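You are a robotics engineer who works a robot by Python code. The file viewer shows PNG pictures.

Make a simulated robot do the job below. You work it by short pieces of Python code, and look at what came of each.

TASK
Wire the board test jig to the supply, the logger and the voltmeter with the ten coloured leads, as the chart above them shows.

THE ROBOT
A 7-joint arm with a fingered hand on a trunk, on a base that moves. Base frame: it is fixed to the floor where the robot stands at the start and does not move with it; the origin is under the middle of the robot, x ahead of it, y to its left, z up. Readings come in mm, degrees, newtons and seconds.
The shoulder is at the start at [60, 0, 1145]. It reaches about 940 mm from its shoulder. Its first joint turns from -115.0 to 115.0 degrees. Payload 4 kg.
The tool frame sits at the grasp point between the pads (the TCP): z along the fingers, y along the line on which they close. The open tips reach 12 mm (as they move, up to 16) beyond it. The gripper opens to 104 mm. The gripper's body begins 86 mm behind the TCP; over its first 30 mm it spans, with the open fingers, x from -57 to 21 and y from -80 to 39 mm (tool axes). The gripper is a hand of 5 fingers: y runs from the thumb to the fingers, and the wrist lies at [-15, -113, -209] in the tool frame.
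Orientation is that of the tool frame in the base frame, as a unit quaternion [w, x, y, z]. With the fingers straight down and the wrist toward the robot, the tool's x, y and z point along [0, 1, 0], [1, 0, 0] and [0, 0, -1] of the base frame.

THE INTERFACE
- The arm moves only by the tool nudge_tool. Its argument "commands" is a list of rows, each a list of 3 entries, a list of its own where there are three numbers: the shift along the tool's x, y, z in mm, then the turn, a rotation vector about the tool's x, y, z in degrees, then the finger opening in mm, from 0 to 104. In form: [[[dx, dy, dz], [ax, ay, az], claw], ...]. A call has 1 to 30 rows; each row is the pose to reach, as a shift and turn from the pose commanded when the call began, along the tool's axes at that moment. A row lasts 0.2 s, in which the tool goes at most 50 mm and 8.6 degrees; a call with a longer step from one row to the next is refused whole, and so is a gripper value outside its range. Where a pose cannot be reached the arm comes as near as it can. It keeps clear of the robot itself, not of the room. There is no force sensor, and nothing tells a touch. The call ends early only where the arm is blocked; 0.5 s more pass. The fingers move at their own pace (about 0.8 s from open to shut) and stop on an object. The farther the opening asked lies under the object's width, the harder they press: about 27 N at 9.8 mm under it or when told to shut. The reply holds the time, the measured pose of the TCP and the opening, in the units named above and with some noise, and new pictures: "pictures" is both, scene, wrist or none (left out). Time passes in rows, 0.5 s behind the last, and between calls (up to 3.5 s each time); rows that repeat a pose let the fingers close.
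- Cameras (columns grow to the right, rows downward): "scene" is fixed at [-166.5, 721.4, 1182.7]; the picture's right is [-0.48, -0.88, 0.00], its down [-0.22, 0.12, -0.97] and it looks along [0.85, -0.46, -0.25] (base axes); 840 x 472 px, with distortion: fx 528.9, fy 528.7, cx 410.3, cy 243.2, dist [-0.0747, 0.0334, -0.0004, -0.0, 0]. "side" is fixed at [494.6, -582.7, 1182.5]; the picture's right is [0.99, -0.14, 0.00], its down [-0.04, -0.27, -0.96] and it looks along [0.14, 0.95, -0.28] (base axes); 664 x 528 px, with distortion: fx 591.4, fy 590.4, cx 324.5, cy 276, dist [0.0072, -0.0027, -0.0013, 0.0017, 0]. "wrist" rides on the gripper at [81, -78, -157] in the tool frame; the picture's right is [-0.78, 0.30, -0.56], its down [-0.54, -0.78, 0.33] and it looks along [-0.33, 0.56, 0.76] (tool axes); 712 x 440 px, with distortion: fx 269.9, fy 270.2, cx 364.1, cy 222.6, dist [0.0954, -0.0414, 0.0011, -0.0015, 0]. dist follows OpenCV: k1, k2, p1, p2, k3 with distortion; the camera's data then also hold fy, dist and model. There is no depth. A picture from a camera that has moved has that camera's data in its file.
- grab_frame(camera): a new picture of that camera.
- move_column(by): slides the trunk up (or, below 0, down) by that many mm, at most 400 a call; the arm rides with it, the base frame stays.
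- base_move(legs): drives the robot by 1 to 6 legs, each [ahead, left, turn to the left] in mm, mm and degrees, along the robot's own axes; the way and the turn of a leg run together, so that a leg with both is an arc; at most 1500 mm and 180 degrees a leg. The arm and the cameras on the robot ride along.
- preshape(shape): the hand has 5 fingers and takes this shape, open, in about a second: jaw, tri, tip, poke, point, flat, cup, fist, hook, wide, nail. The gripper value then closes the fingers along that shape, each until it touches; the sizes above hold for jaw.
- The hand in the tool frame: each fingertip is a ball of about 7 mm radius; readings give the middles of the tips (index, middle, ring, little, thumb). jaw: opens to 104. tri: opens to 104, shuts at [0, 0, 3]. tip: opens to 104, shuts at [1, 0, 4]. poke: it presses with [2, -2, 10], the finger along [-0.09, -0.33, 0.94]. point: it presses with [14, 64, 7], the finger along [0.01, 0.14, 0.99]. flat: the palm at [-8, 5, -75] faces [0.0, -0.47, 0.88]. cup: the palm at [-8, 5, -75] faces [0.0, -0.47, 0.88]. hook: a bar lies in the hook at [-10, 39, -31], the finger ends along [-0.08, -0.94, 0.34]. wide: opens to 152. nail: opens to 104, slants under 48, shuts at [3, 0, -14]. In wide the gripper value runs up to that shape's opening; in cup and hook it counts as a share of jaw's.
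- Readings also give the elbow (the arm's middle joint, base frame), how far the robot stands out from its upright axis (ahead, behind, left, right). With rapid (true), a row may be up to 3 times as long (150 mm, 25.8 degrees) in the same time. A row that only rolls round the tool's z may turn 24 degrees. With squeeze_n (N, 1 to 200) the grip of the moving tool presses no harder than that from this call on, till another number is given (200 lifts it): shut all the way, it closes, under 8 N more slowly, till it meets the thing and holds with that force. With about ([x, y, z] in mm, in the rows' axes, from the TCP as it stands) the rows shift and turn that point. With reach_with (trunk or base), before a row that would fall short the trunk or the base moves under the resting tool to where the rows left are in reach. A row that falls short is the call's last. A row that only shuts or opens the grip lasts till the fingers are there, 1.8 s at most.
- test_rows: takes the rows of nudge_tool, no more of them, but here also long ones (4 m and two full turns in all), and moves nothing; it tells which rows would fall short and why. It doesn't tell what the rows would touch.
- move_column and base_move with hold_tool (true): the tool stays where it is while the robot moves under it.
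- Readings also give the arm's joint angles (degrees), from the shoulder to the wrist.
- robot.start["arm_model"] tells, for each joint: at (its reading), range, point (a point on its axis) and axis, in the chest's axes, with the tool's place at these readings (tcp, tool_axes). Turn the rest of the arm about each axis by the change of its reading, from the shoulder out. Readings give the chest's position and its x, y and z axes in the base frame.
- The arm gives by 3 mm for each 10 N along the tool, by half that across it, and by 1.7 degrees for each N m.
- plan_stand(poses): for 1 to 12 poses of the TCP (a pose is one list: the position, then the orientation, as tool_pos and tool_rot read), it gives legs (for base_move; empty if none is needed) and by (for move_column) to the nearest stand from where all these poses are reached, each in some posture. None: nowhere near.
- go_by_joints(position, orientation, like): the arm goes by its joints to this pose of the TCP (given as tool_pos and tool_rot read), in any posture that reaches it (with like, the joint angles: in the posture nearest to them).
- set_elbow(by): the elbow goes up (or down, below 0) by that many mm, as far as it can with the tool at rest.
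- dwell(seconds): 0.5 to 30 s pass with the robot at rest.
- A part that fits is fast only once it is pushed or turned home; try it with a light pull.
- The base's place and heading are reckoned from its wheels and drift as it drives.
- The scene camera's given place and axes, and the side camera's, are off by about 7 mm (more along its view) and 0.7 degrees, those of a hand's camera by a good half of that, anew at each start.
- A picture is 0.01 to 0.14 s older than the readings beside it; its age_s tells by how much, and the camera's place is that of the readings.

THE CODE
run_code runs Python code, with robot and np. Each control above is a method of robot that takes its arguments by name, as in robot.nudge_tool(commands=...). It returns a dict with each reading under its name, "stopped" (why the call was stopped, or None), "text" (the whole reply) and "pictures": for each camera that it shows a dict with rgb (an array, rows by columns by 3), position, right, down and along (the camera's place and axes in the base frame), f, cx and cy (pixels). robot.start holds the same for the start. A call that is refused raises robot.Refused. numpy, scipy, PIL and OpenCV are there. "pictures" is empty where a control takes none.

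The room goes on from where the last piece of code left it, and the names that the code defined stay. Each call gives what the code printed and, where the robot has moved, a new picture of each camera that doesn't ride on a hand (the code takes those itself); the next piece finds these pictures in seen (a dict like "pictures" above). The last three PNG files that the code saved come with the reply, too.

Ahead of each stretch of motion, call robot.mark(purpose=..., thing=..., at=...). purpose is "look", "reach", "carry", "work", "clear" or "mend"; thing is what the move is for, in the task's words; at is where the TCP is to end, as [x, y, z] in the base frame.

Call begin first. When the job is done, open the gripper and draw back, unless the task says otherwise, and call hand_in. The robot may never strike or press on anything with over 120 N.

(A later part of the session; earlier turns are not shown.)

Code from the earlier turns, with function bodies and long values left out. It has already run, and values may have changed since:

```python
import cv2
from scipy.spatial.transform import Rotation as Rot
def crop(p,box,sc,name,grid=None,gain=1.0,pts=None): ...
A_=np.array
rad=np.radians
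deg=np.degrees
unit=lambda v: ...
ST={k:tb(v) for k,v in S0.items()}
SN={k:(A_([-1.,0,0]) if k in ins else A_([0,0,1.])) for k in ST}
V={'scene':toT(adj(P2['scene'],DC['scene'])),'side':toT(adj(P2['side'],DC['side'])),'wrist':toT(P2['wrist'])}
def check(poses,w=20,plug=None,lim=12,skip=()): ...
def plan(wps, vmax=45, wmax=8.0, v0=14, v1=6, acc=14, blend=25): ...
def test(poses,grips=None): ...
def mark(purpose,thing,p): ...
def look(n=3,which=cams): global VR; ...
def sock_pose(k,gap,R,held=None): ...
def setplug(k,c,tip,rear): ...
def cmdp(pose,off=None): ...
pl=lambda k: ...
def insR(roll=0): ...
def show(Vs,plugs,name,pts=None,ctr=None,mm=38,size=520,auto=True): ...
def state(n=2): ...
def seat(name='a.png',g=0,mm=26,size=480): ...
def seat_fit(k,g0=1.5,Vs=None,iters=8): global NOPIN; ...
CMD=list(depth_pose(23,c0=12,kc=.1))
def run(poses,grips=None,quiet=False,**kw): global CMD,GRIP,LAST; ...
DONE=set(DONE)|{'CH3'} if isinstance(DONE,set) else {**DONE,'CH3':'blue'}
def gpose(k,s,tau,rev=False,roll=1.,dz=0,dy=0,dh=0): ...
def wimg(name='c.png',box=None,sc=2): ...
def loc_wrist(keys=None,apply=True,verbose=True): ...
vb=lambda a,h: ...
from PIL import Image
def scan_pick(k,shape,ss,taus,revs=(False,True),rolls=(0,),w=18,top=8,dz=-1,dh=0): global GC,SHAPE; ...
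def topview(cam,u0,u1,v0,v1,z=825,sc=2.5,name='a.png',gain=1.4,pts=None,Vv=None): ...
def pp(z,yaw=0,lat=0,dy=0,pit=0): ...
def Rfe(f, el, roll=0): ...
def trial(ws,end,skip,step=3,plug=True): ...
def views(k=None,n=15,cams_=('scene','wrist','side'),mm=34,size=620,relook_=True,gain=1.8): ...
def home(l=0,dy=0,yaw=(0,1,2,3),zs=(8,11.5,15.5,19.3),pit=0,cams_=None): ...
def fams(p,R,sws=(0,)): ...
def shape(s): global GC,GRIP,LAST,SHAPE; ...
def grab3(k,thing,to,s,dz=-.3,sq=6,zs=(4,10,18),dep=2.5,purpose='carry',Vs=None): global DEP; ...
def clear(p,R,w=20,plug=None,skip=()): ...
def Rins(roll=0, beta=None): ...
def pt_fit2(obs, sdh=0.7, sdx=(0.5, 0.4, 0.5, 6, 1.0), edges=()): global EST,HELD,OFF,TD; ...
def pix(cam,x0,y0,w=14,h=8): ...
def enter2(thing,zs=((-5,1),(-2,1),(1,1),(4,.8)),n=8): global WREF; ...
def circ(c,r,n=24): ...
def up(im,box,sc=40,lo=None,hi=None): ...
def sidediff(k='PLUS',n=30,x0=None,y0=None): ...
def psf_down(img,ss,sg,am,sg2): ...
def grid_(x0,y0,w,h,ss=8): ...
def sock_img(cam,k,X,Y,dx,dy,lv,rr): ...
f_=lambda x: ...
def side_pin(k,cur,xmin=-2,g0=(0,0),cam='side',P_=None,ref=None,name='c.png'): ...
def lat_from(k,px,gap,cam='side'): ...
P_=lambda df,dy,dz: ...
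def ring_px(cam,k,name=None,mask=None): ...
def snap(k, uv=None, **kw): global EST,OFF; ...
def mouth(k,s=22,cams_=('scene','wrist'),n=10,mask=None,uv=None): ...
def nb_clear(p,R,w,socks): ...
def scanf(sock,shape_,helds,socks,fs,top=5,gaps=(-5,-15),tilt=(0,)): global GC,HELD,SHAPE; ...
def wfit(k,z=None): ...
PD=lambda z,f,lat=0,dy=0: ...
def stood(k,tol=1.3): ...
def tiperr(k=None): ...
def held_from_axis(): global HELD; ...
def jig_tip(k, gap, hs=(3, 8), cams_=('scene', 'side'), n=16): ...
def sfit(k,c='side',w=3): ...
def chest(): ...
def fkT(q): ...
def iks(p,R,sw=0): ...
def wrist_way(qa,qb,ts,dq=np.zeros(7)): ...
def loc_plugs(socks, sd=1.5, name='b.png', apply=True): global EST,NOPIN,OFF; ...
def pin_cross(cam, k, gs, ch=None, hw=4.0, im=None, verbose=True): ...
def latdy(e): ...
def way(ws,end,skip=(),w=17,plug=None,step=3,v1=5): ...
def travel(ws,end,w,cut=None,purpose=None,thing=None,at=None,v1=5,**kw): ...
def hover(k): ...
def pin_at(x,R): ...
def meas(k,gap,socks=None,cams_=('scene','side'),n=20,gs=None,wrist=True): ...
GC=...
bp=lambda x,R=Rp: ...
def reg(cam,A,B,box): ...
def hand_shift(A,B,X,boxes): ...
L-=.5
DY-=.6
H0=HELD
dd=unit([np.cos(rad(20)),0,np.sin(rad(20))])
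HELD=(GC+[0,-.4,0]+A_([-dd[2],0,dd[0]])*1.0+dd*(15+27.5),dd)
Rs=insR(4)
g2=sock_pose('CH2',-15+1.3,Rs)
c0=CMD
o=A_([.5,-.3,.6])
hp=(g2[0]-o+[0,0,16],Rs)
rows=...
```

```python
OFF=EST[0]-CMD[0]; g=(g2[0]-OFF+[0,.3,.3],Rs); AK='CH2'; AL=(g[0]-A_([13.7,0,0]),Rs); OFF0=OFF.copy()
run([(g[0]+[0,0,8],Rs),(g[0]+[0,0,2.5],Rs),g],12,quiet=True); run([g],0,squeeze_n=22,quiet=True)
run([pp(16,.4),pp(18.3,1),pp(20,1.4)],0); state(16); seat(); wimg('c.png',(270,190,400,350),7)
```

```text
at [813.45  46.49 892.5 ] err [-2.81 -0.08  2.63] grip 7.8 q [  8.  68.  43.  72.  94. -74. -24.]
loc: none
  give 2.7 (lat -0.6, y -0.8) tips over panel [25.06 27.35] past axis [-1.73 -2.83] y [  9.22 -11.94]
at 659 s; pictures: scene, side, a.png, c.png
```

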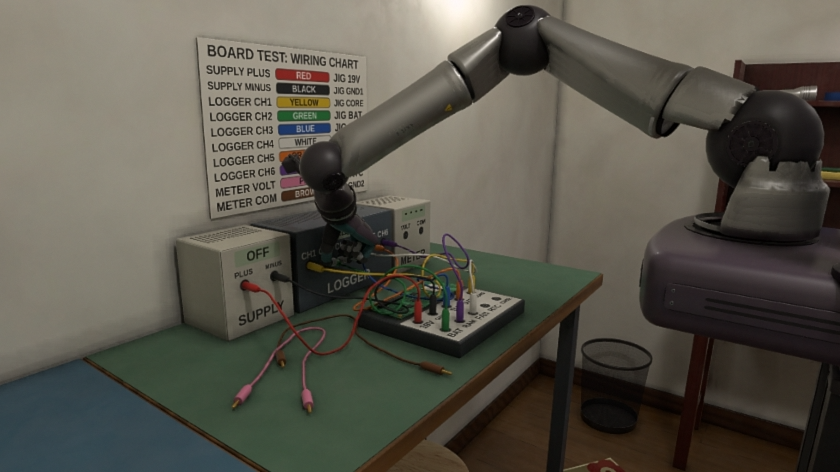

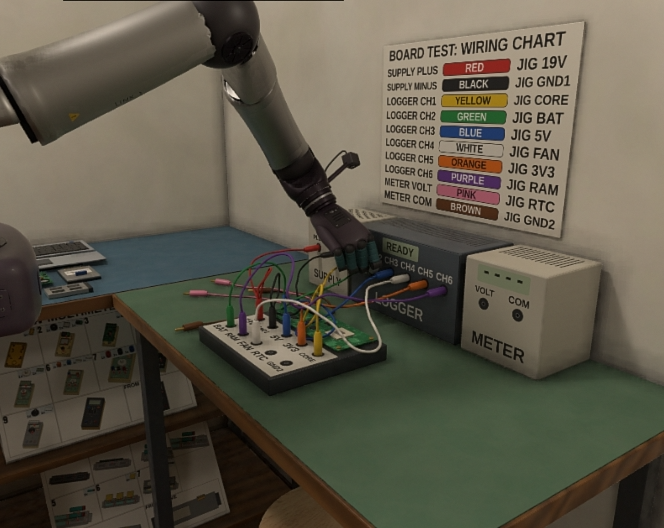

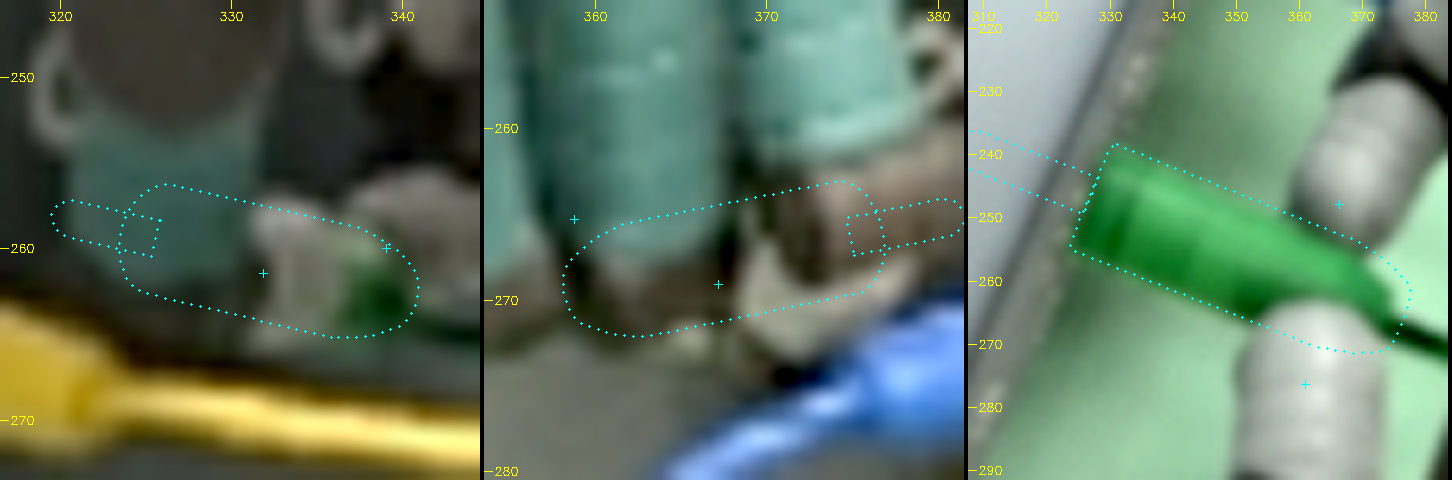

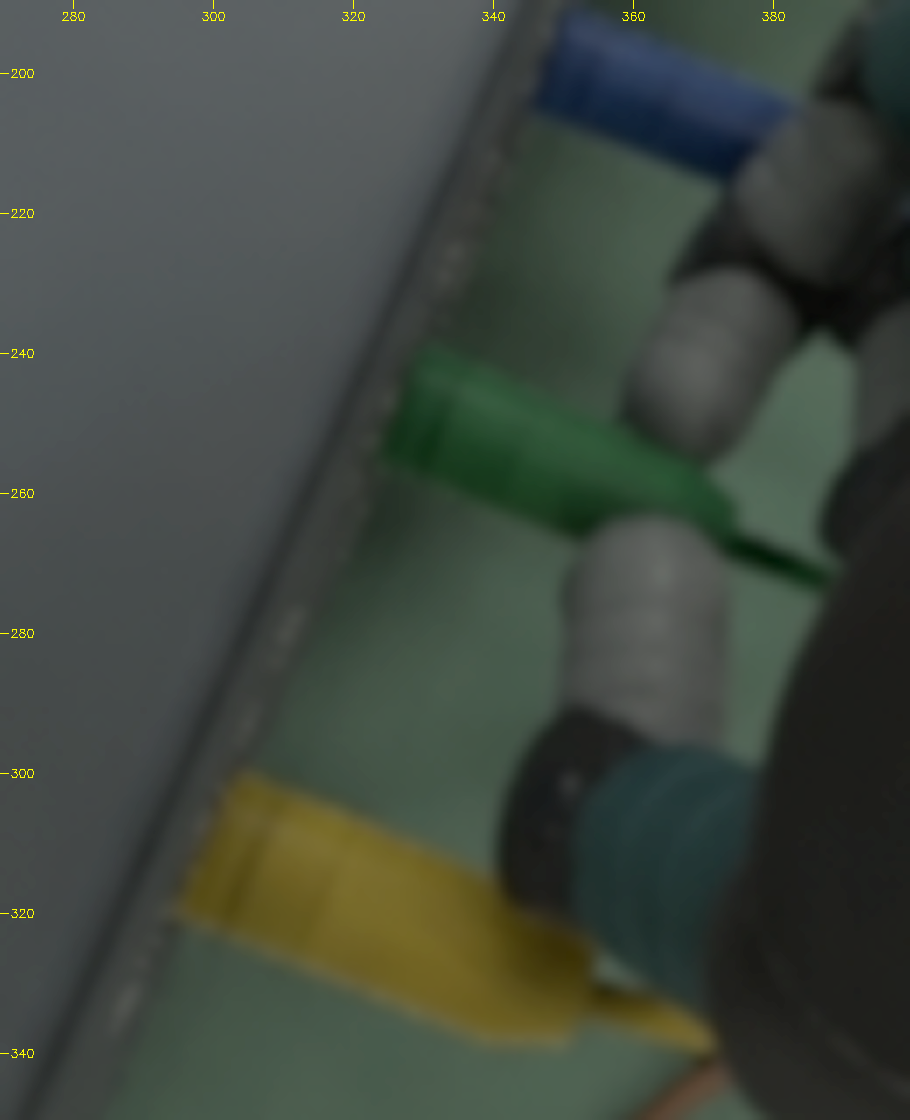

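```python
run([pp(21.4,1.6,0,.3)],0); run([pp(17.5,1,0,.3),pp(14.5,.4,0,.3),pp(12.6,0,0,.3)],0); state(20); loc_plugs(['CH1','CH2','CH3','CH4'],apply=False); wimg('c.png',(270,190,400,350),7)
```

```text
at [813.68  46.27 892.4 ] err [-3.98  0.01  2.55] grip 7.8 q [  8.  68.  43.  72.  94. -74. -24.]
at [812.52  45.28 893.  ] err [ 3.67 -1.05  3.15] grip 7.6 q [  8.  67.  43.  74.  93. -74. -23.]
loc: none
  give -3.7 (lat -0.7, y -0.5) tips over panel [25.85 27.43] past axis [-1.81 -3.23] y [  9.78 -11.83]
CH1 seen off by [ 0.25  0.37 -0.39]
CH2 seen off by [ 0.31  0.27 -0.23]
CH3 seen off by [ 0.01 -0.64  0.38]
CH4 seen off by [ 0.96 -0.45  0.37]
hand shift [-0.47 -0.67 -1.66] res [array([-0.11,  0.02,  0.  ]), array([-0.06,  0.32, -0.13]), array([-0.38, -0.32,  0.23]), array([ 0.56,  0.01, -0.04])]
at 660 s; pictures: scene, side, b.png, c.png
```

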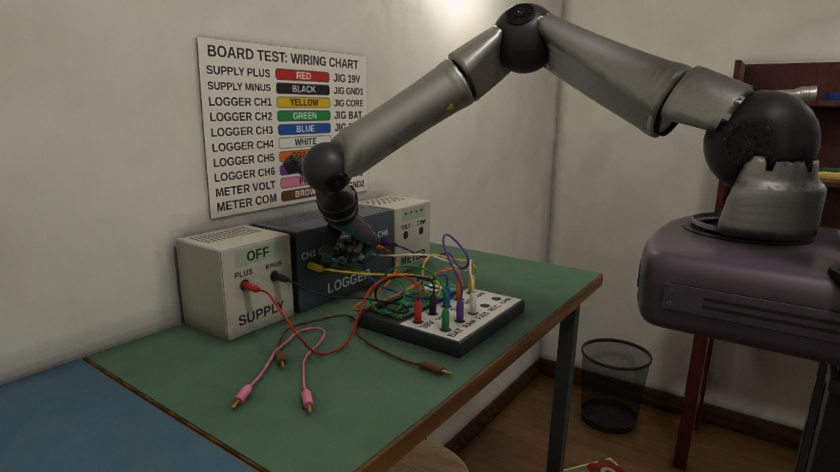

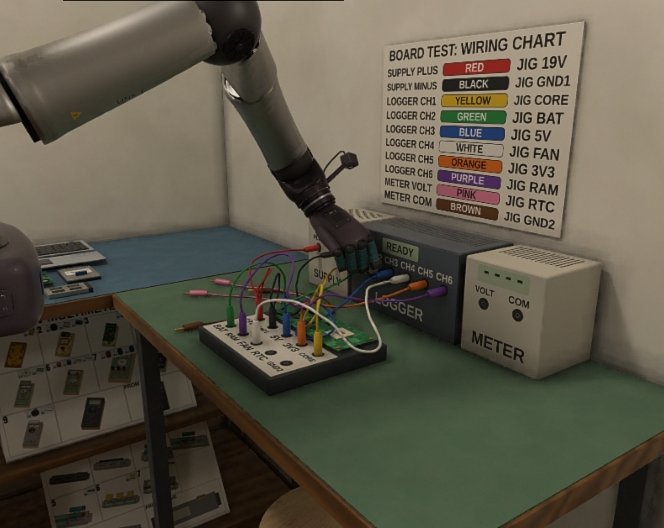

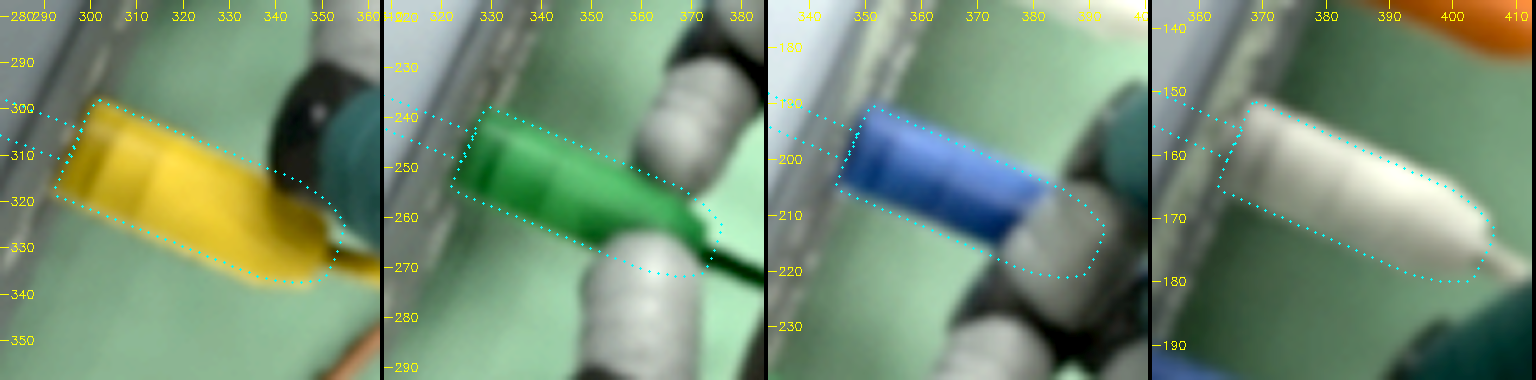

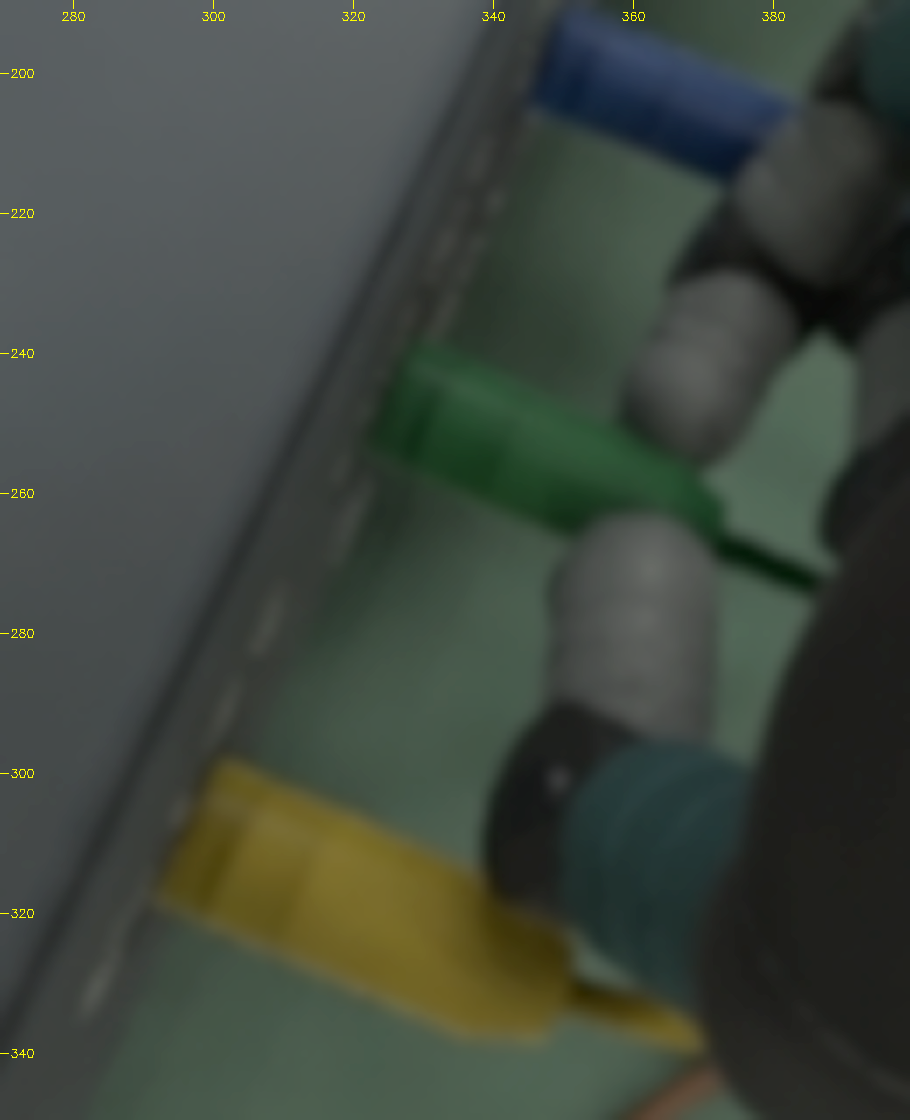

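```python
look(30,('scene','side','wrist'))
crop(np.clip(V['scene']['rgb'],0,255).astype('uint8'),(215,270,465,425),6,'a.png',grid=10,gain=1.5)
topview('scene',470,850,60,440,z=824,sc=3,name='b.png',gain=1.4)
crop(np.clip(V['side']['rgb'],0,255).astype('uint8'),(165,235,345,345),8,'c.png',grid=10,gain=1.5)
```

```text
at 660 s; pictures: a.png, b.png, c.png
```

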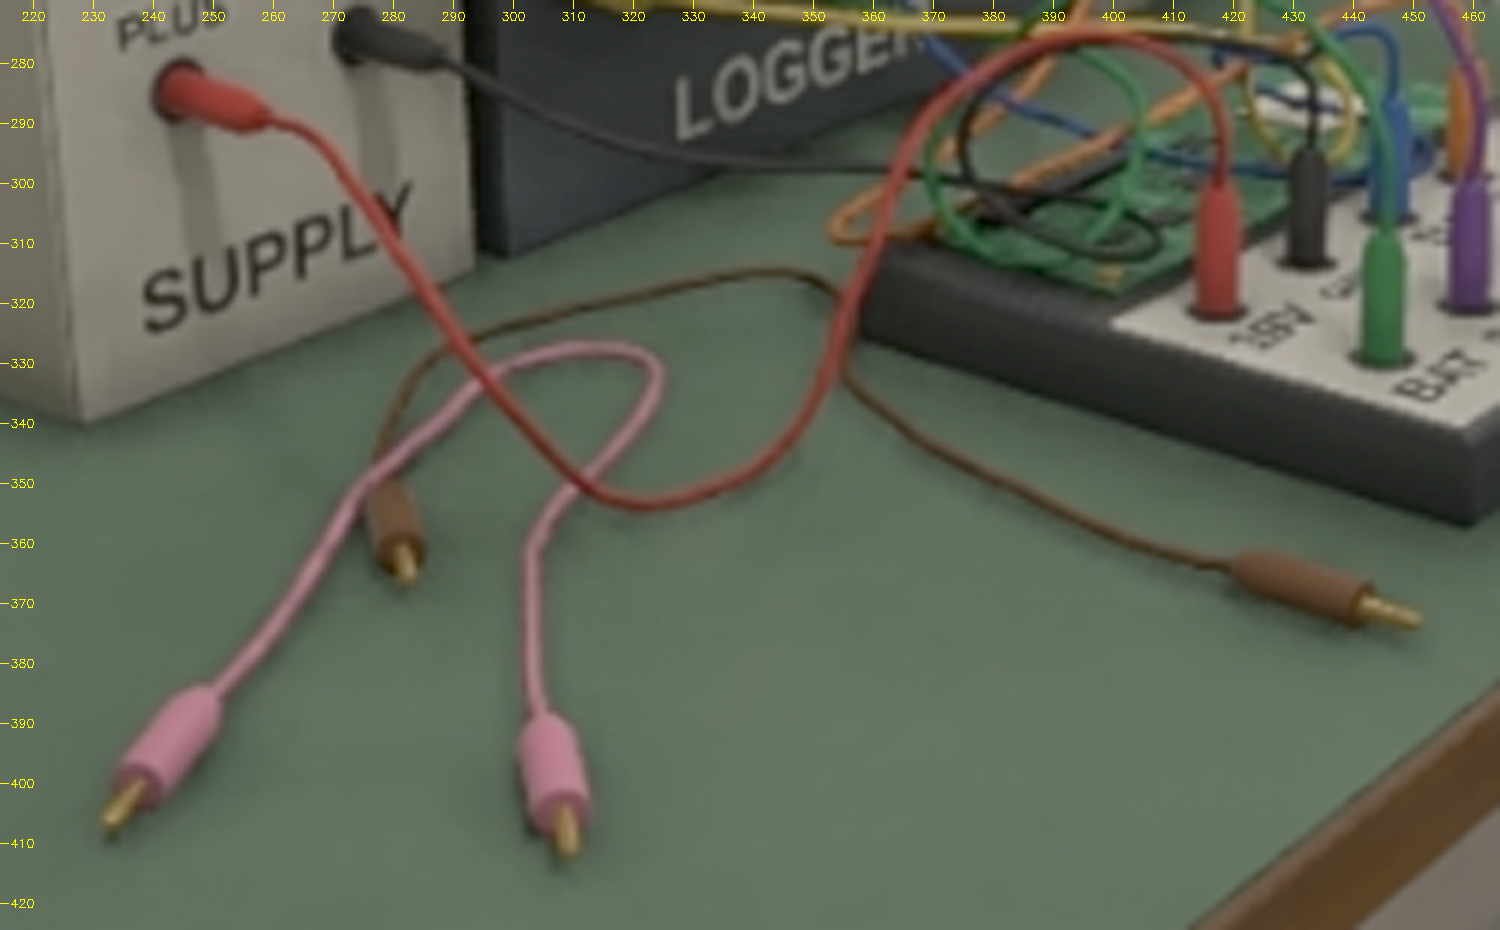

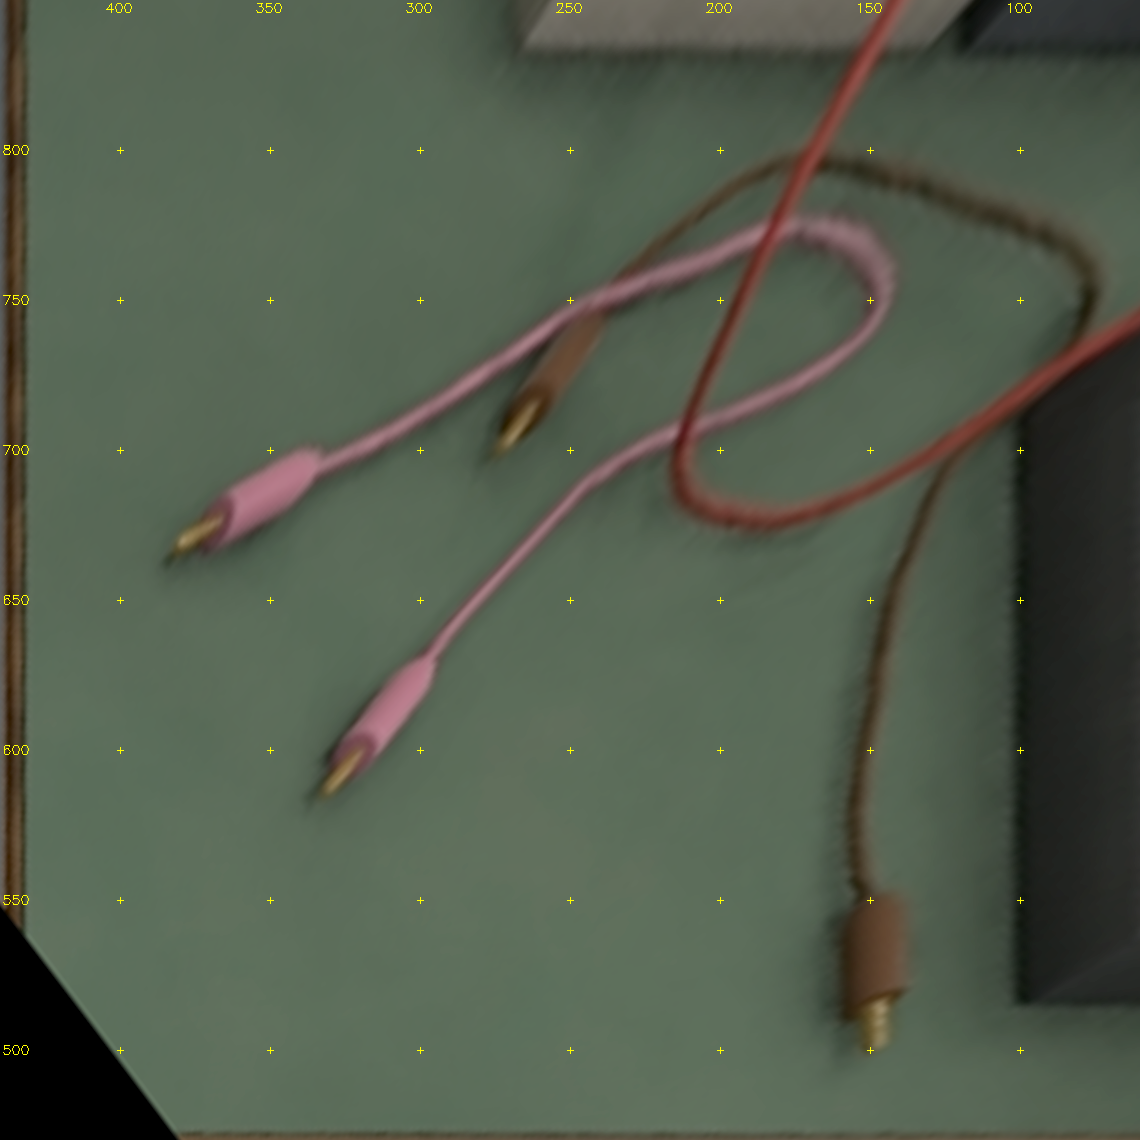

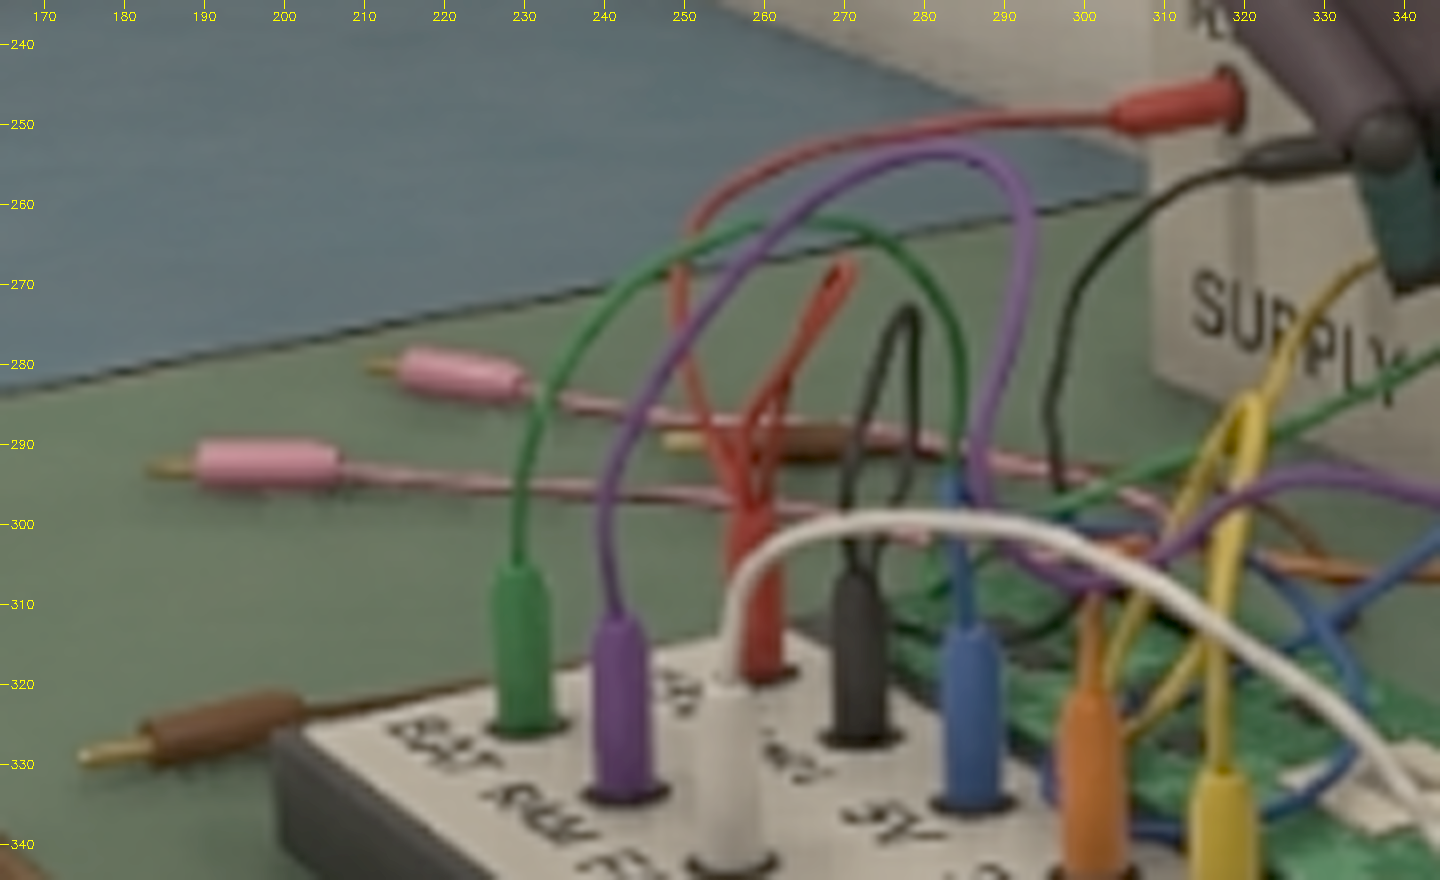

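```python
look(50,('scene','side','wrist'))
def gallery(socks,cam,name,mm=26,size=300):
    ims=[]
    for k in socks:
        show({cam:V[cam]},[(ST[k]-SN[k]*15,-SN[k])],name,mm=mm,size=size,ctr=ST[k]+SN[k]*17); im=np.array(Image.open(name)); cv2.putText(im,k,(5,size-8),0,.6,(255,255,255),2); ims.append(im)
    n=5; ims+=[np.zeros_like(ims[0])]*(-len(ims)%n); Image.fromarray(np.vstack([np.hstack(ims[i:i+n]) for i in range(0,len(ims),n)])).save(name)
JS=['19V','GND1','5V','3V3','CORE','BAT','RAM','FAN']
gallery(JS+['PLUS','MINUS'],'side','a.png',size=340); gallery(JS+['PLUS','MINUS'],'scene','b.png',size=340)
for k in JS+['PLUS','MINUS','CH4','CH5','CH6']:
    print(k,end=''); seat_fit(k,.5,{'side':V['side']}); print('   ',end=''); seat_fit(k,.5,{'scene':V['scene']})
```

```text
19V  gap -0.4 dir [-0.05 -0.14 -0.99] step 0.02 [0.81 1.5  0.75 1.85 0.99]
     gap 0.2 dir [-0.01  0.03 -1.  ] step 0.00 [0.79 1.14 0.69 1.34 0.93]
GND1  gap -2.3 dir [-0.07 -0.11 -0.99] step 0.03 [0.74 1.33 0.7  1.61 0.93]
     gap -1.5 dir [-0.04  0.06 -1.  ] step 0.01 [0.91 1.39 0.67 1.67 1.14]
5V  gap -2.1 dir [-0.07 -0.12 -0.99] step 0.00 [0.79 1.35 0.74 1.63 0.99]
     gap 1.4 dir [-0.09  0.02 -1.  ] step 0.01 [1.01 1.65 0.92 1.99 1.26]
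3V3  gap 2.2 dir [ 0.02  0.04 -1.  ] step 0.02 [0.58 0.92 0.46 1.04 0.68]
     gap 2.9 dir [ 0.02 -0.01 -1.  ] step 0.00 [0.91 1.56 0.72 1.87 1.12]
CORE  gap 1.1 dir [ 0.07  0.09 -0.99] step 0.00 [0.47 0.7  0.44 0.74 0.52]
     gap 1.0 dir [ 0.04 -0.02 -1.  ] step 0.00 [0.89 1.62 0.72 1.96 1.08]
BAT  gap -1.6 dir [-0.02 -0.07 -1.  ] step 0.00 [0.69 1.47 0.68 1.79 0.87]
     gap -1.1 dir [ 0.01 -0.04 -1.  ] step 0.00 [0.64 1.03 0.5  1.17 0.75]
RAM  gap -2.6 dir [-0.07 -0.14 -0.99] step 0.01 [0.63 1.26 0.66 1.55 0.78]
     gap -1.6 dir [-0.06  0.08 -1.  ] step 0.00 [0.82 1.42 0.74 1.72 1.  ]
FAN  gap -2.4 dir [-0.05 -0.05 -1.  ] step 0.44 [0.89 1.61 0.78 1.95 1.12]
     gap -2.1 dir [-0.03  0.   -1.  ] step 0.00 [1.   1.77 0.82 2.16 1.32]
PLUS  gap 2.0 dir [ 1.    0.09 -0.01] step 0.00 [0.67 1.08 0.34 1.25 0.32]
     gap 3.0 dir [ 0.99 -0.14 -0.06] step 0.00 [0.78 0.61 0.36 0.47 0.47]
MINUS  gap -3.4 dir [1. 0. 0.] step 0.01 [2.4  1.92 0.62 2.42 0.46]
     gap -4.4 dir [1.   0.03 0.01] step 0.00 [1.02 1.24 0.58 1.34 0.91]
CH4  gap 0.8 dir [ 1.    0.04 -0.04] step 0.02 [0.66 0.84 0.36 0.93 0.28]
     gap 0.5 dir [ 1. -0.  0.] step 0.00 [20.    2.04  2.04  2.47  2.47]
CH5  gap 1.3 dir [ 0.99  0.1  -0.04] step 0.00 [0.58 0.62 0.28 0.52 0.23]
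     gap -1.3 dir [ 1.    0.02 -0.03] step 0.08 [2.75 1.89 0.69 2.09 1.28]
CH6  gap 0.4 dir [ 1.    0.01 -0.02] step 0.00 [0.98 0.98 0.48 1.15 0.44]
     gap -3.4 dir [1.   0.01 0.01] step 0.03 [1.8  1.6  0.63 1.72 1.18]
at 660 s; pictures: a.png, b.png
```

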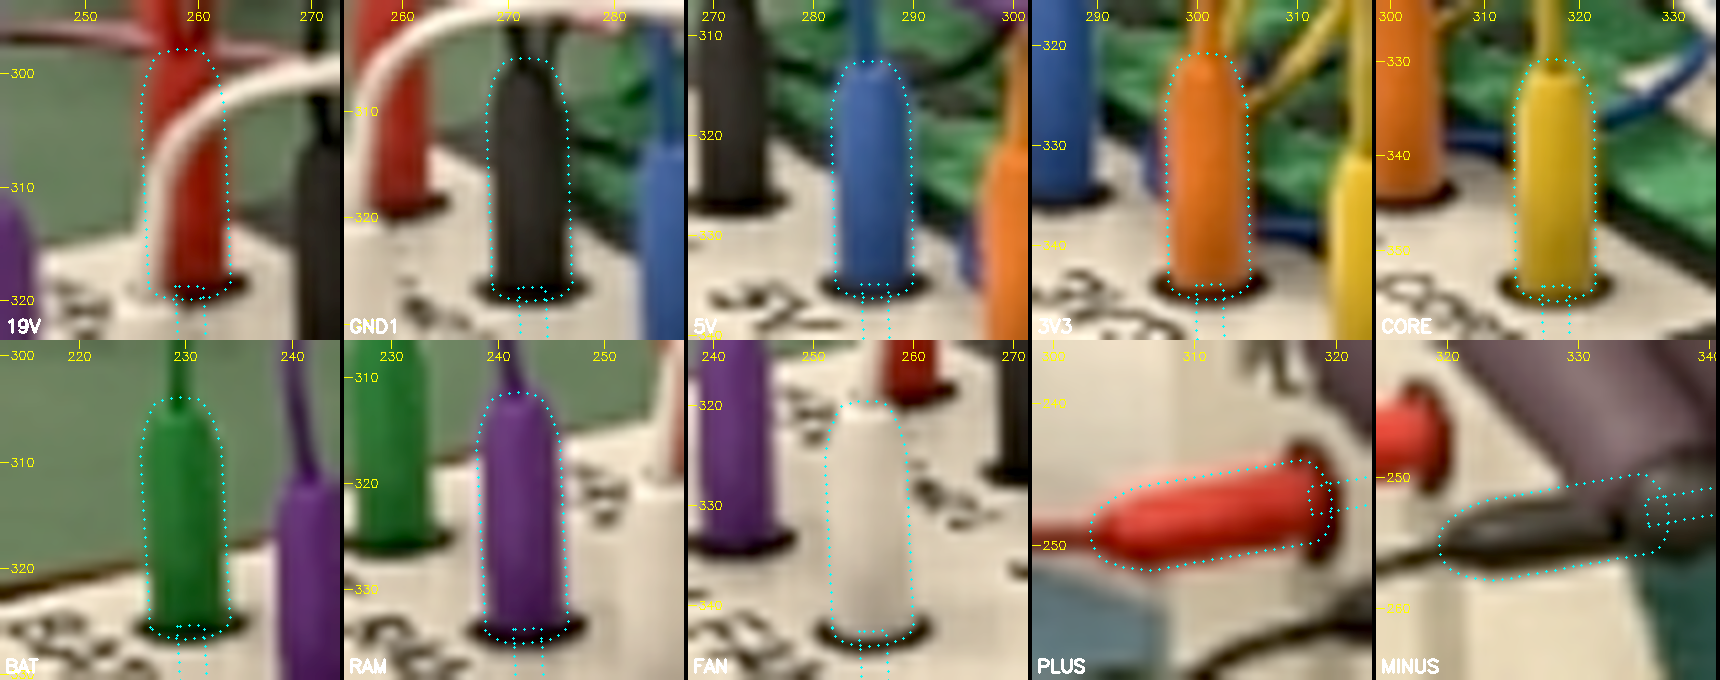

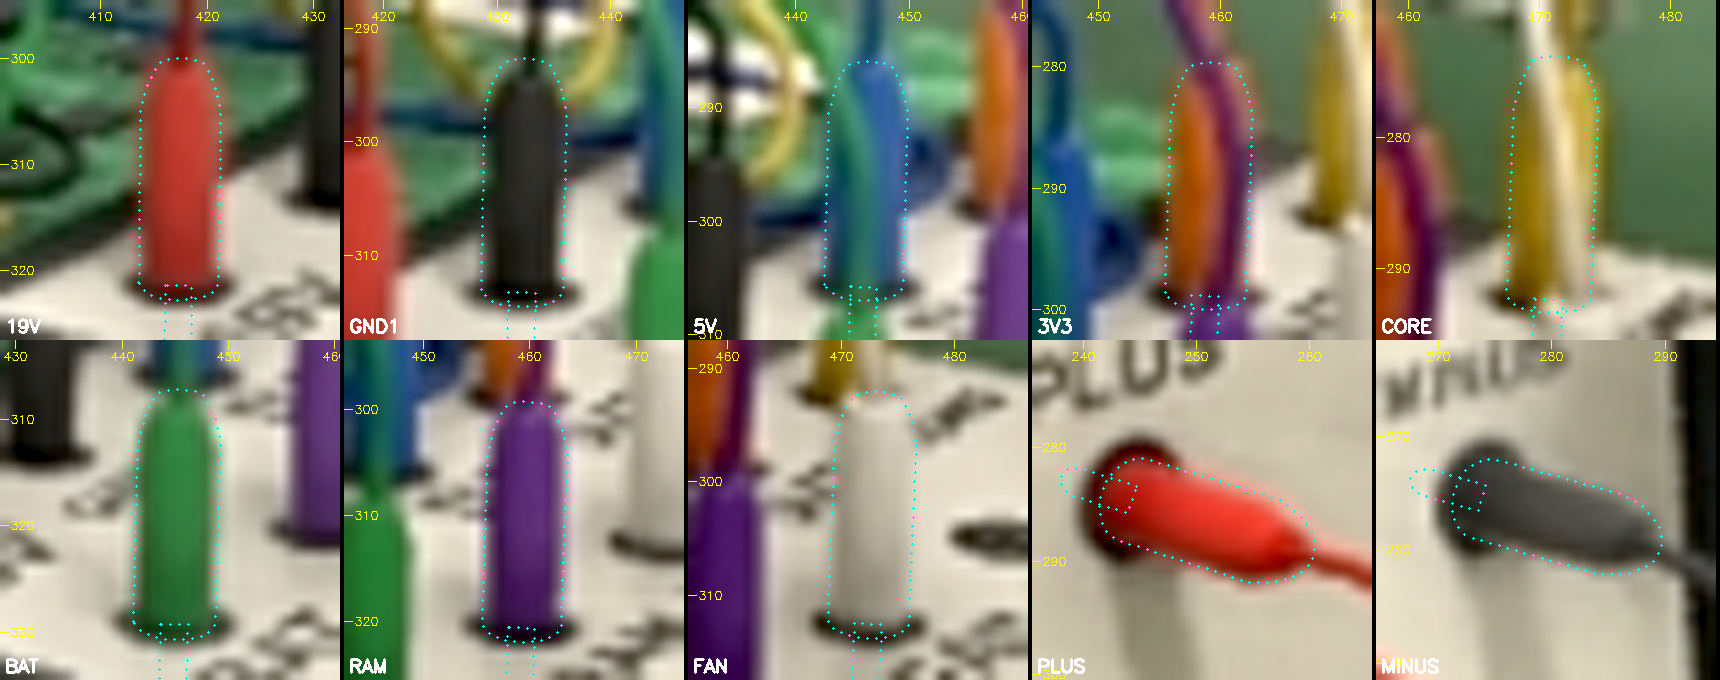

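```python
setplug('pink2','scene',(309.5,412),(304.5,388.5)); sfit('pink2','scene'); setplug('pink1','scene',(232,407.5),(250.5,385)); sfit('pink1','scene')
setplug('brown1','scene',(282.5,366.5),(278,348.5)); sfit('brown1','scene'); setplug('brown2','scene',(451.5,373),(420,364)); sfit('brown2','scene')
show({'scene':V['scene']},[pl(k) for k in ('pink1','pink2','brown1')],'a.png',mm=100,size=700)
scan_pick('pink2','nail',(22,),(20,),revs=(False,),top=2)
gp=gpose('pink2',22,20,False,roll=1e-6,dz=-1.1); fams(*gp,sws=(-20,0,20,40)); hp=cmdp((gp[0]+[0,0,17],gp[1]),A_([.2,-.5,-.5]))
c0=CMD; PK=(A_([808,175,930.]),c0[1]); print(check([PK],14,None,25))
qa=iks(PK[0]+[-45,15,50],c0[1],40)[1]; qb=iks(hp[0]+[0,0,45],hp[1],10)[1]; print(qa,qb)
for dq in ([0,0,0,0,0,20,0],[0,-10,0,25,0,35,0]):
    w=wrist_way(qa,qb,np.linspace(0,1,9),dq); print(dq,'turn',sum(deg(Rot.from_matrix(a[1]@b_[1].T).magnitude()) for a,b_ in zip(w[:-1],w[1:])))
    for p,R,W in w: print('  ',p.round(),W.round(),R[:,2].round(2),R[:,0].round(2))
```

```text
pink2 [585.48 332.63 826.61] len 56.8 head 142.4
pink2 -> [583.24 333.9  826.61] 142.5050870924361
pink1 [665.2  382.68 826.61] len 54.7 head 118.5
pink1 -> [664.55 383.93 826.61] 119.80497732426365
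brown1 [700.62 273.82 826.61] len 60.2 head 145.1
brown1 -> [697.03 275.52 826.61] 145.78440832273805
brown2 [497.71 151.4  826.61] len 49.8 head -175.6
brown2 -> [497.83 152.07 826.61] -178.4175078724771
nail s 22 rev False tau 20 roll 0 clear 6.3 margin 40 [ -22.   60.    0.   93.   91.   33. -107.] [(('table', 'ring'), (6.3, 0)), (('table', 'mid'), (7.7, 0)), (('table', 'lit'), (10.2, 0))]
  sw -20 [ -40.   63.  -22.   94.  103.   47. -105.]
  sw -20 [-40.  63. -22.  94. -77. -47.  75.]
  sw 0 [ -23.   60.    0.   94.   92.   32. -108.]
  sw 0 [-23.  60.   0.  94. -88. -32.  72.]
  sw 20 [  -7.   63.   22.   94.   75.   18. -104.]
  sw 20 [  -7.   63.   22.   94. -105.  -18.   76.]
  sw 40 [  7.  70.  41.  94.  11.   7. -53.]
  sw 40 [   7.   70.   41.   94. -169.   -7.  127.]
{('instr', 'index'): (23.5, 0), ('instr', 'thumb'): (23.6, 0)}
[ -6.41  60.48  47.5   70.71 103.07 -87.48 -20.09] [ -13.75   51.75   12.59   97.37 -106.13  -25.34   86.13]
[0, 0, 0, 0, 0, 20, 0] turn 175.5124033906027
   [763. 190. 980.] [ 677.  290. 1179.] [ 0.34  0.07 -0.94] [ 0.94 -0.02  0.34]
   [ 854.  215. 1028.] [ 668.  283. 1160.] [ 0.71  0.19 -0.68] [0.66 0.16 0.73]
   [ 888.  280. 1075.] [ 659.  274. 1141.] [ 0.77  0.45 -0.44] [0.31 0.33 0.89]
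   [ 868.  353. 1090.] [ 651.  262. 1124.] [ 0.61  0.7  -0.37] [0.03 0.44 0.9 ]
   [ 818.  403. 1067.] [ 643.  248. 1109.] [ 0.36  0.82 -0.45] [-0.18  0.53  0.83]
   [ 761.  419. 1021.] [ 635.  231. 1095.] [ 0.12  0.79 -0.6 ] [-0.35  0.6   0.72]
   [706. 406. 970.] [ 626.  212. 1084.] [-0.05  0.66 -0.75] [-0.5   0.63  0.59]
   [655. 370. 920.] [ 618.  192. 1074.] [-0.18  0.46 -0.87] [-0.63  0.62  0.46]
   [611. 313. 875.] [ 610.  171. 1067.] [-0.27  0.21 -0.94] [-0.75  0.57  0.34]
[0, -10, 0, 25, 0, 35, 0] turn 160.9337207222345
   [763. 190. 980.] [ 677.  290. 1179.] [ 0.34  0.07 -0.94] [ 0.94 -0.02  0.34]
   [ 810.  249. 1012.] [ 623.  286. 1154.] [ 0.63  0.3  -0.72] [0.66 0.28 0.69]
   [ 776.  334. 1021.] [ 576.  267. 1132.] [ 0.5   0.62 -0.6 ] [0.35 0.49 0.8 ]
   [694. 383. 995.] [ 542.  243. 1114.] [ 0.19  0.75 -0.64] [0.13 0.62 0.77]
   [620. 384. 957.] [ 525.  219. 1101.] [-0.08  0.68 -0.73] [-0.05  0.72  0.69]
   [586. 363. 926.] [ 527.  202. 1091.] [-0.22  0.55 -0.81] [-0.23  0.78  0.59]
   [586. 346. 907.] [ 544.  189. 1082.] [-0.25  0.43 -0.87] [-0.41  0.76  0.5 ]
   [600. 334. 894.] [ 574.  180. 1074.] [-0.25  0.34 -0.91] [-0.59  0.69  0.42]
   [611. 313. 875.] [ 610.  171. 1067.] [-0.27  0.21 -0.94] [-0.75  0.57  0.34]
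at 660 s; pictures: a.png
```

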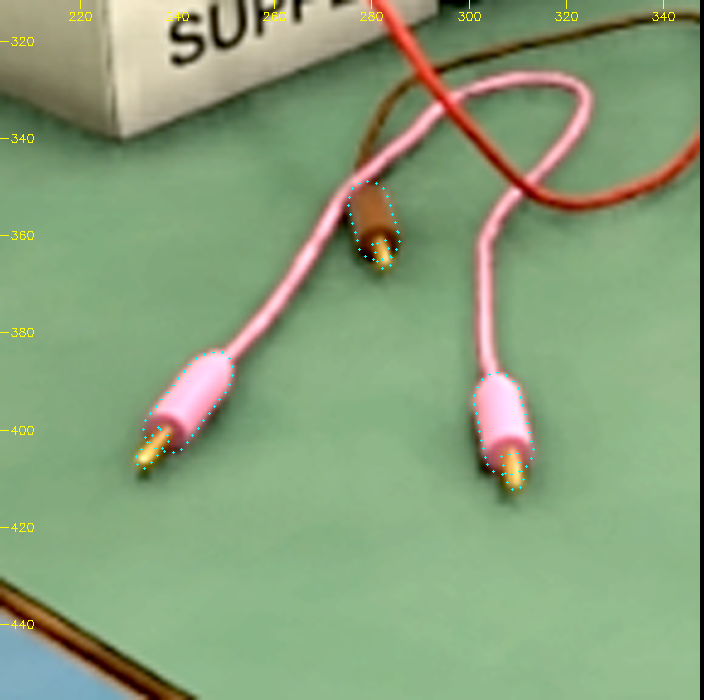

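```python
mark('clear','green lead in CH2',c0[0]+[0,0,25])
rows=[(c0[0]+[3,0,1.5],c0[1]),(c0[0]+[3,0,6],c0[1]),(c0[0]+[1,0,16],c0[1])]; run(rows,[10.5,11,13],quiet=True)
mark('reach','pink lead',gp[0])
ps=plan([CMD,(c0[0]+[-2,14,38],c0[1]),PK],v0=14,v1=8,acc=14,blend=10); print(len(ps),check(ps,15,None,12)); run(ps,17)
look(30,('scene','side','wrist')); loc_wrist(verbose=False); loc_plugs(['PLUS','MINUS','CH1','CH2','CH3']); wimg('c.png',(230,90,440,380),5)
```

```text
6 {}
at [808.77 175.47 932.2 ] err [0.77 0.47 2.2 ] grip 17.3 q [ -7.  69.  46.  61.  98. -85. -24.]
PLUS seen off by [-0.17  0.38 -1.01]
MINUS seen off by [-0.3  -0.35  0.06]
CH1 seen off by [-0.79 -0.14  0.1 ]
CH2 seen off by [-1.11 -0.3   0.28]
CH3 seen off by [-0.9  -0.53  0.48]
hand shift [ 0.62 -0.33 -1.04] res [array([ 0.5 ,  0.2 , -0.03]), array([ 0.35, -0.29,  0.1 ]), array([-0.15,  0.15, -0.11]), array([-0.47,  0.05, -0.03]), array([-0.26, -0.09,  0.11])]
at 663 s; pictures: scene, side, b.png, c.png
```

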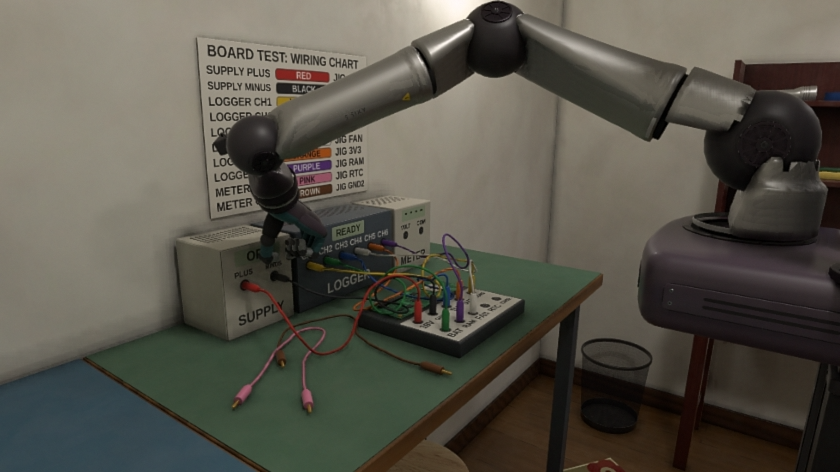

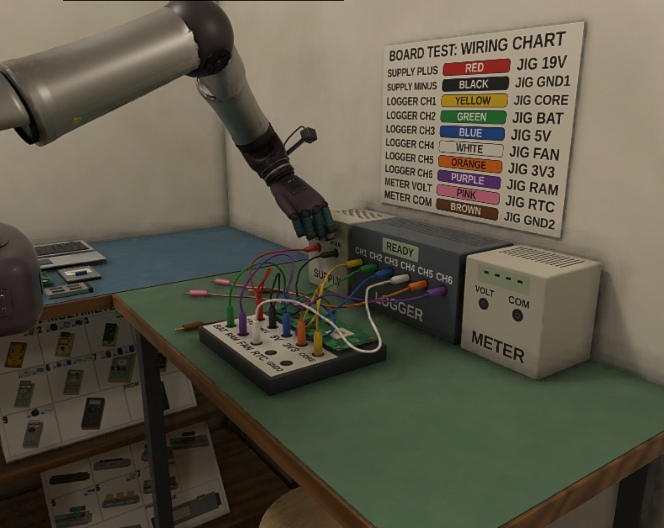

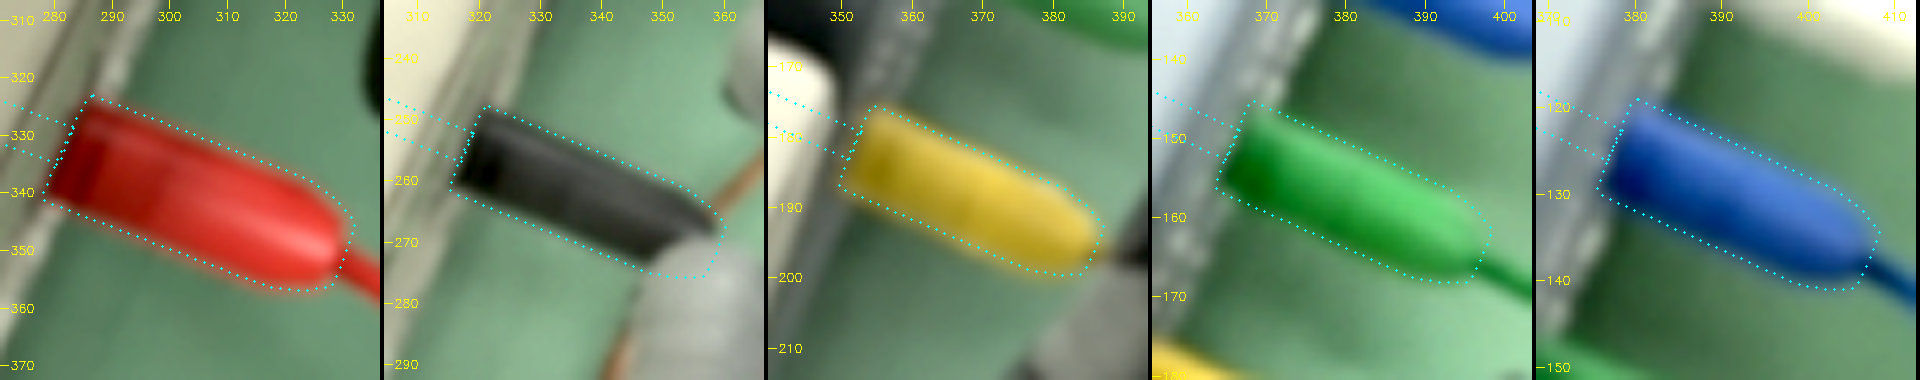

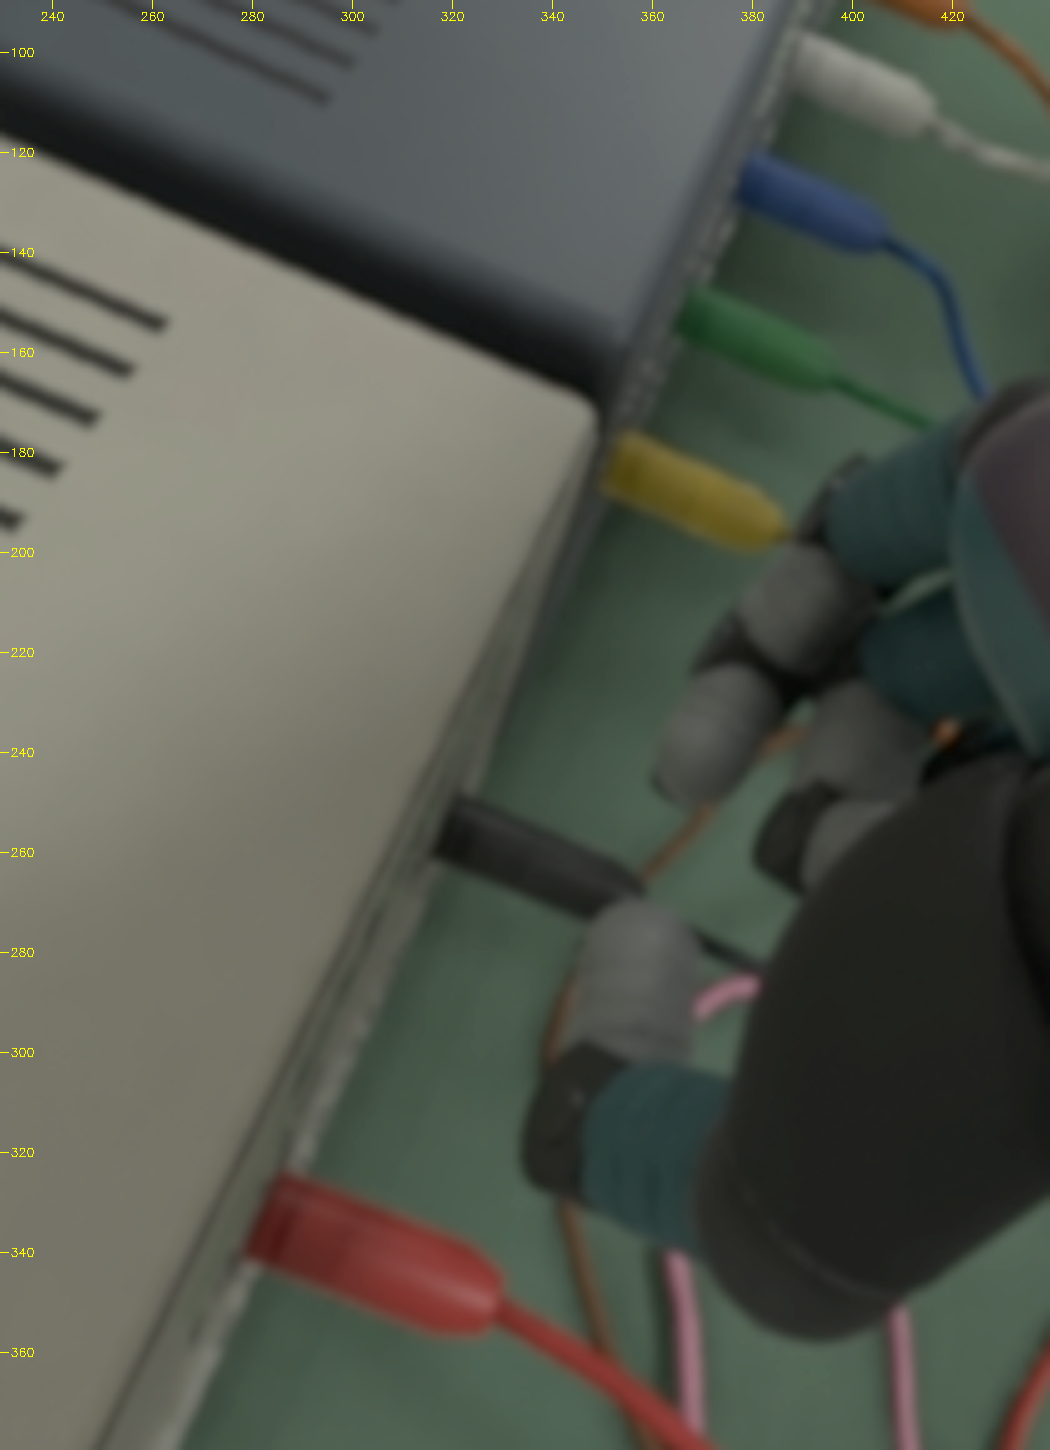

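```python
w=wrist_way(qa,qb,np.linspace(0,1,9),[0,-5,0,12,0,22,0])
Ps=[(785,190,965),(762,222,1000),(728,262,1012),(690,298,1005),(657,320,985),(634,328,960),(620,325,932),(613,318,903),hp[0]+[0,0,32]]
ws=[(p,x[1]) for p,x in zip(Ps,w)]
ps=way(ws,hp,('pink2',),step=2)
```

```text
27 {}
[[ -7.  68.  46.  62.  99. -85. -24.]
 [ -6.  63.  48.  69.  98. -86. -20.]
 [ -7.  57.  45.  83.  89. -77.  -7.]
 [-10.  52.  40.  95.  75. -71.   7.]
 [ -7.  51.  40. 106.  56. -69.  18.]
 [ -5.  51.  39. 113.  36. -68.  25.]
 [ -1.  52.  38. 117.  17. -64.  28.]
 [  3.  53.  38. 118.  -1. -56.  28.]
 [  7.  53.  38. 117. -17. -44.  28.]
 [  8.  54.  37. 113. -34. -31.  32.]
 [ 13.  58.  43. 108. -53. -16.  33.]
 [ 19.  71.  57. 101. -66.   8.  25.]
 [ 17.  76.  58.  96. -63.  16.  13.]
 [ 16.  78.  56.  95. -64.  15.  13.]]
max step [ 5.  7.  8.  7. 10. 12.  8.] turn 143
at 663 s; pictures: none, as the robot has not moved
```

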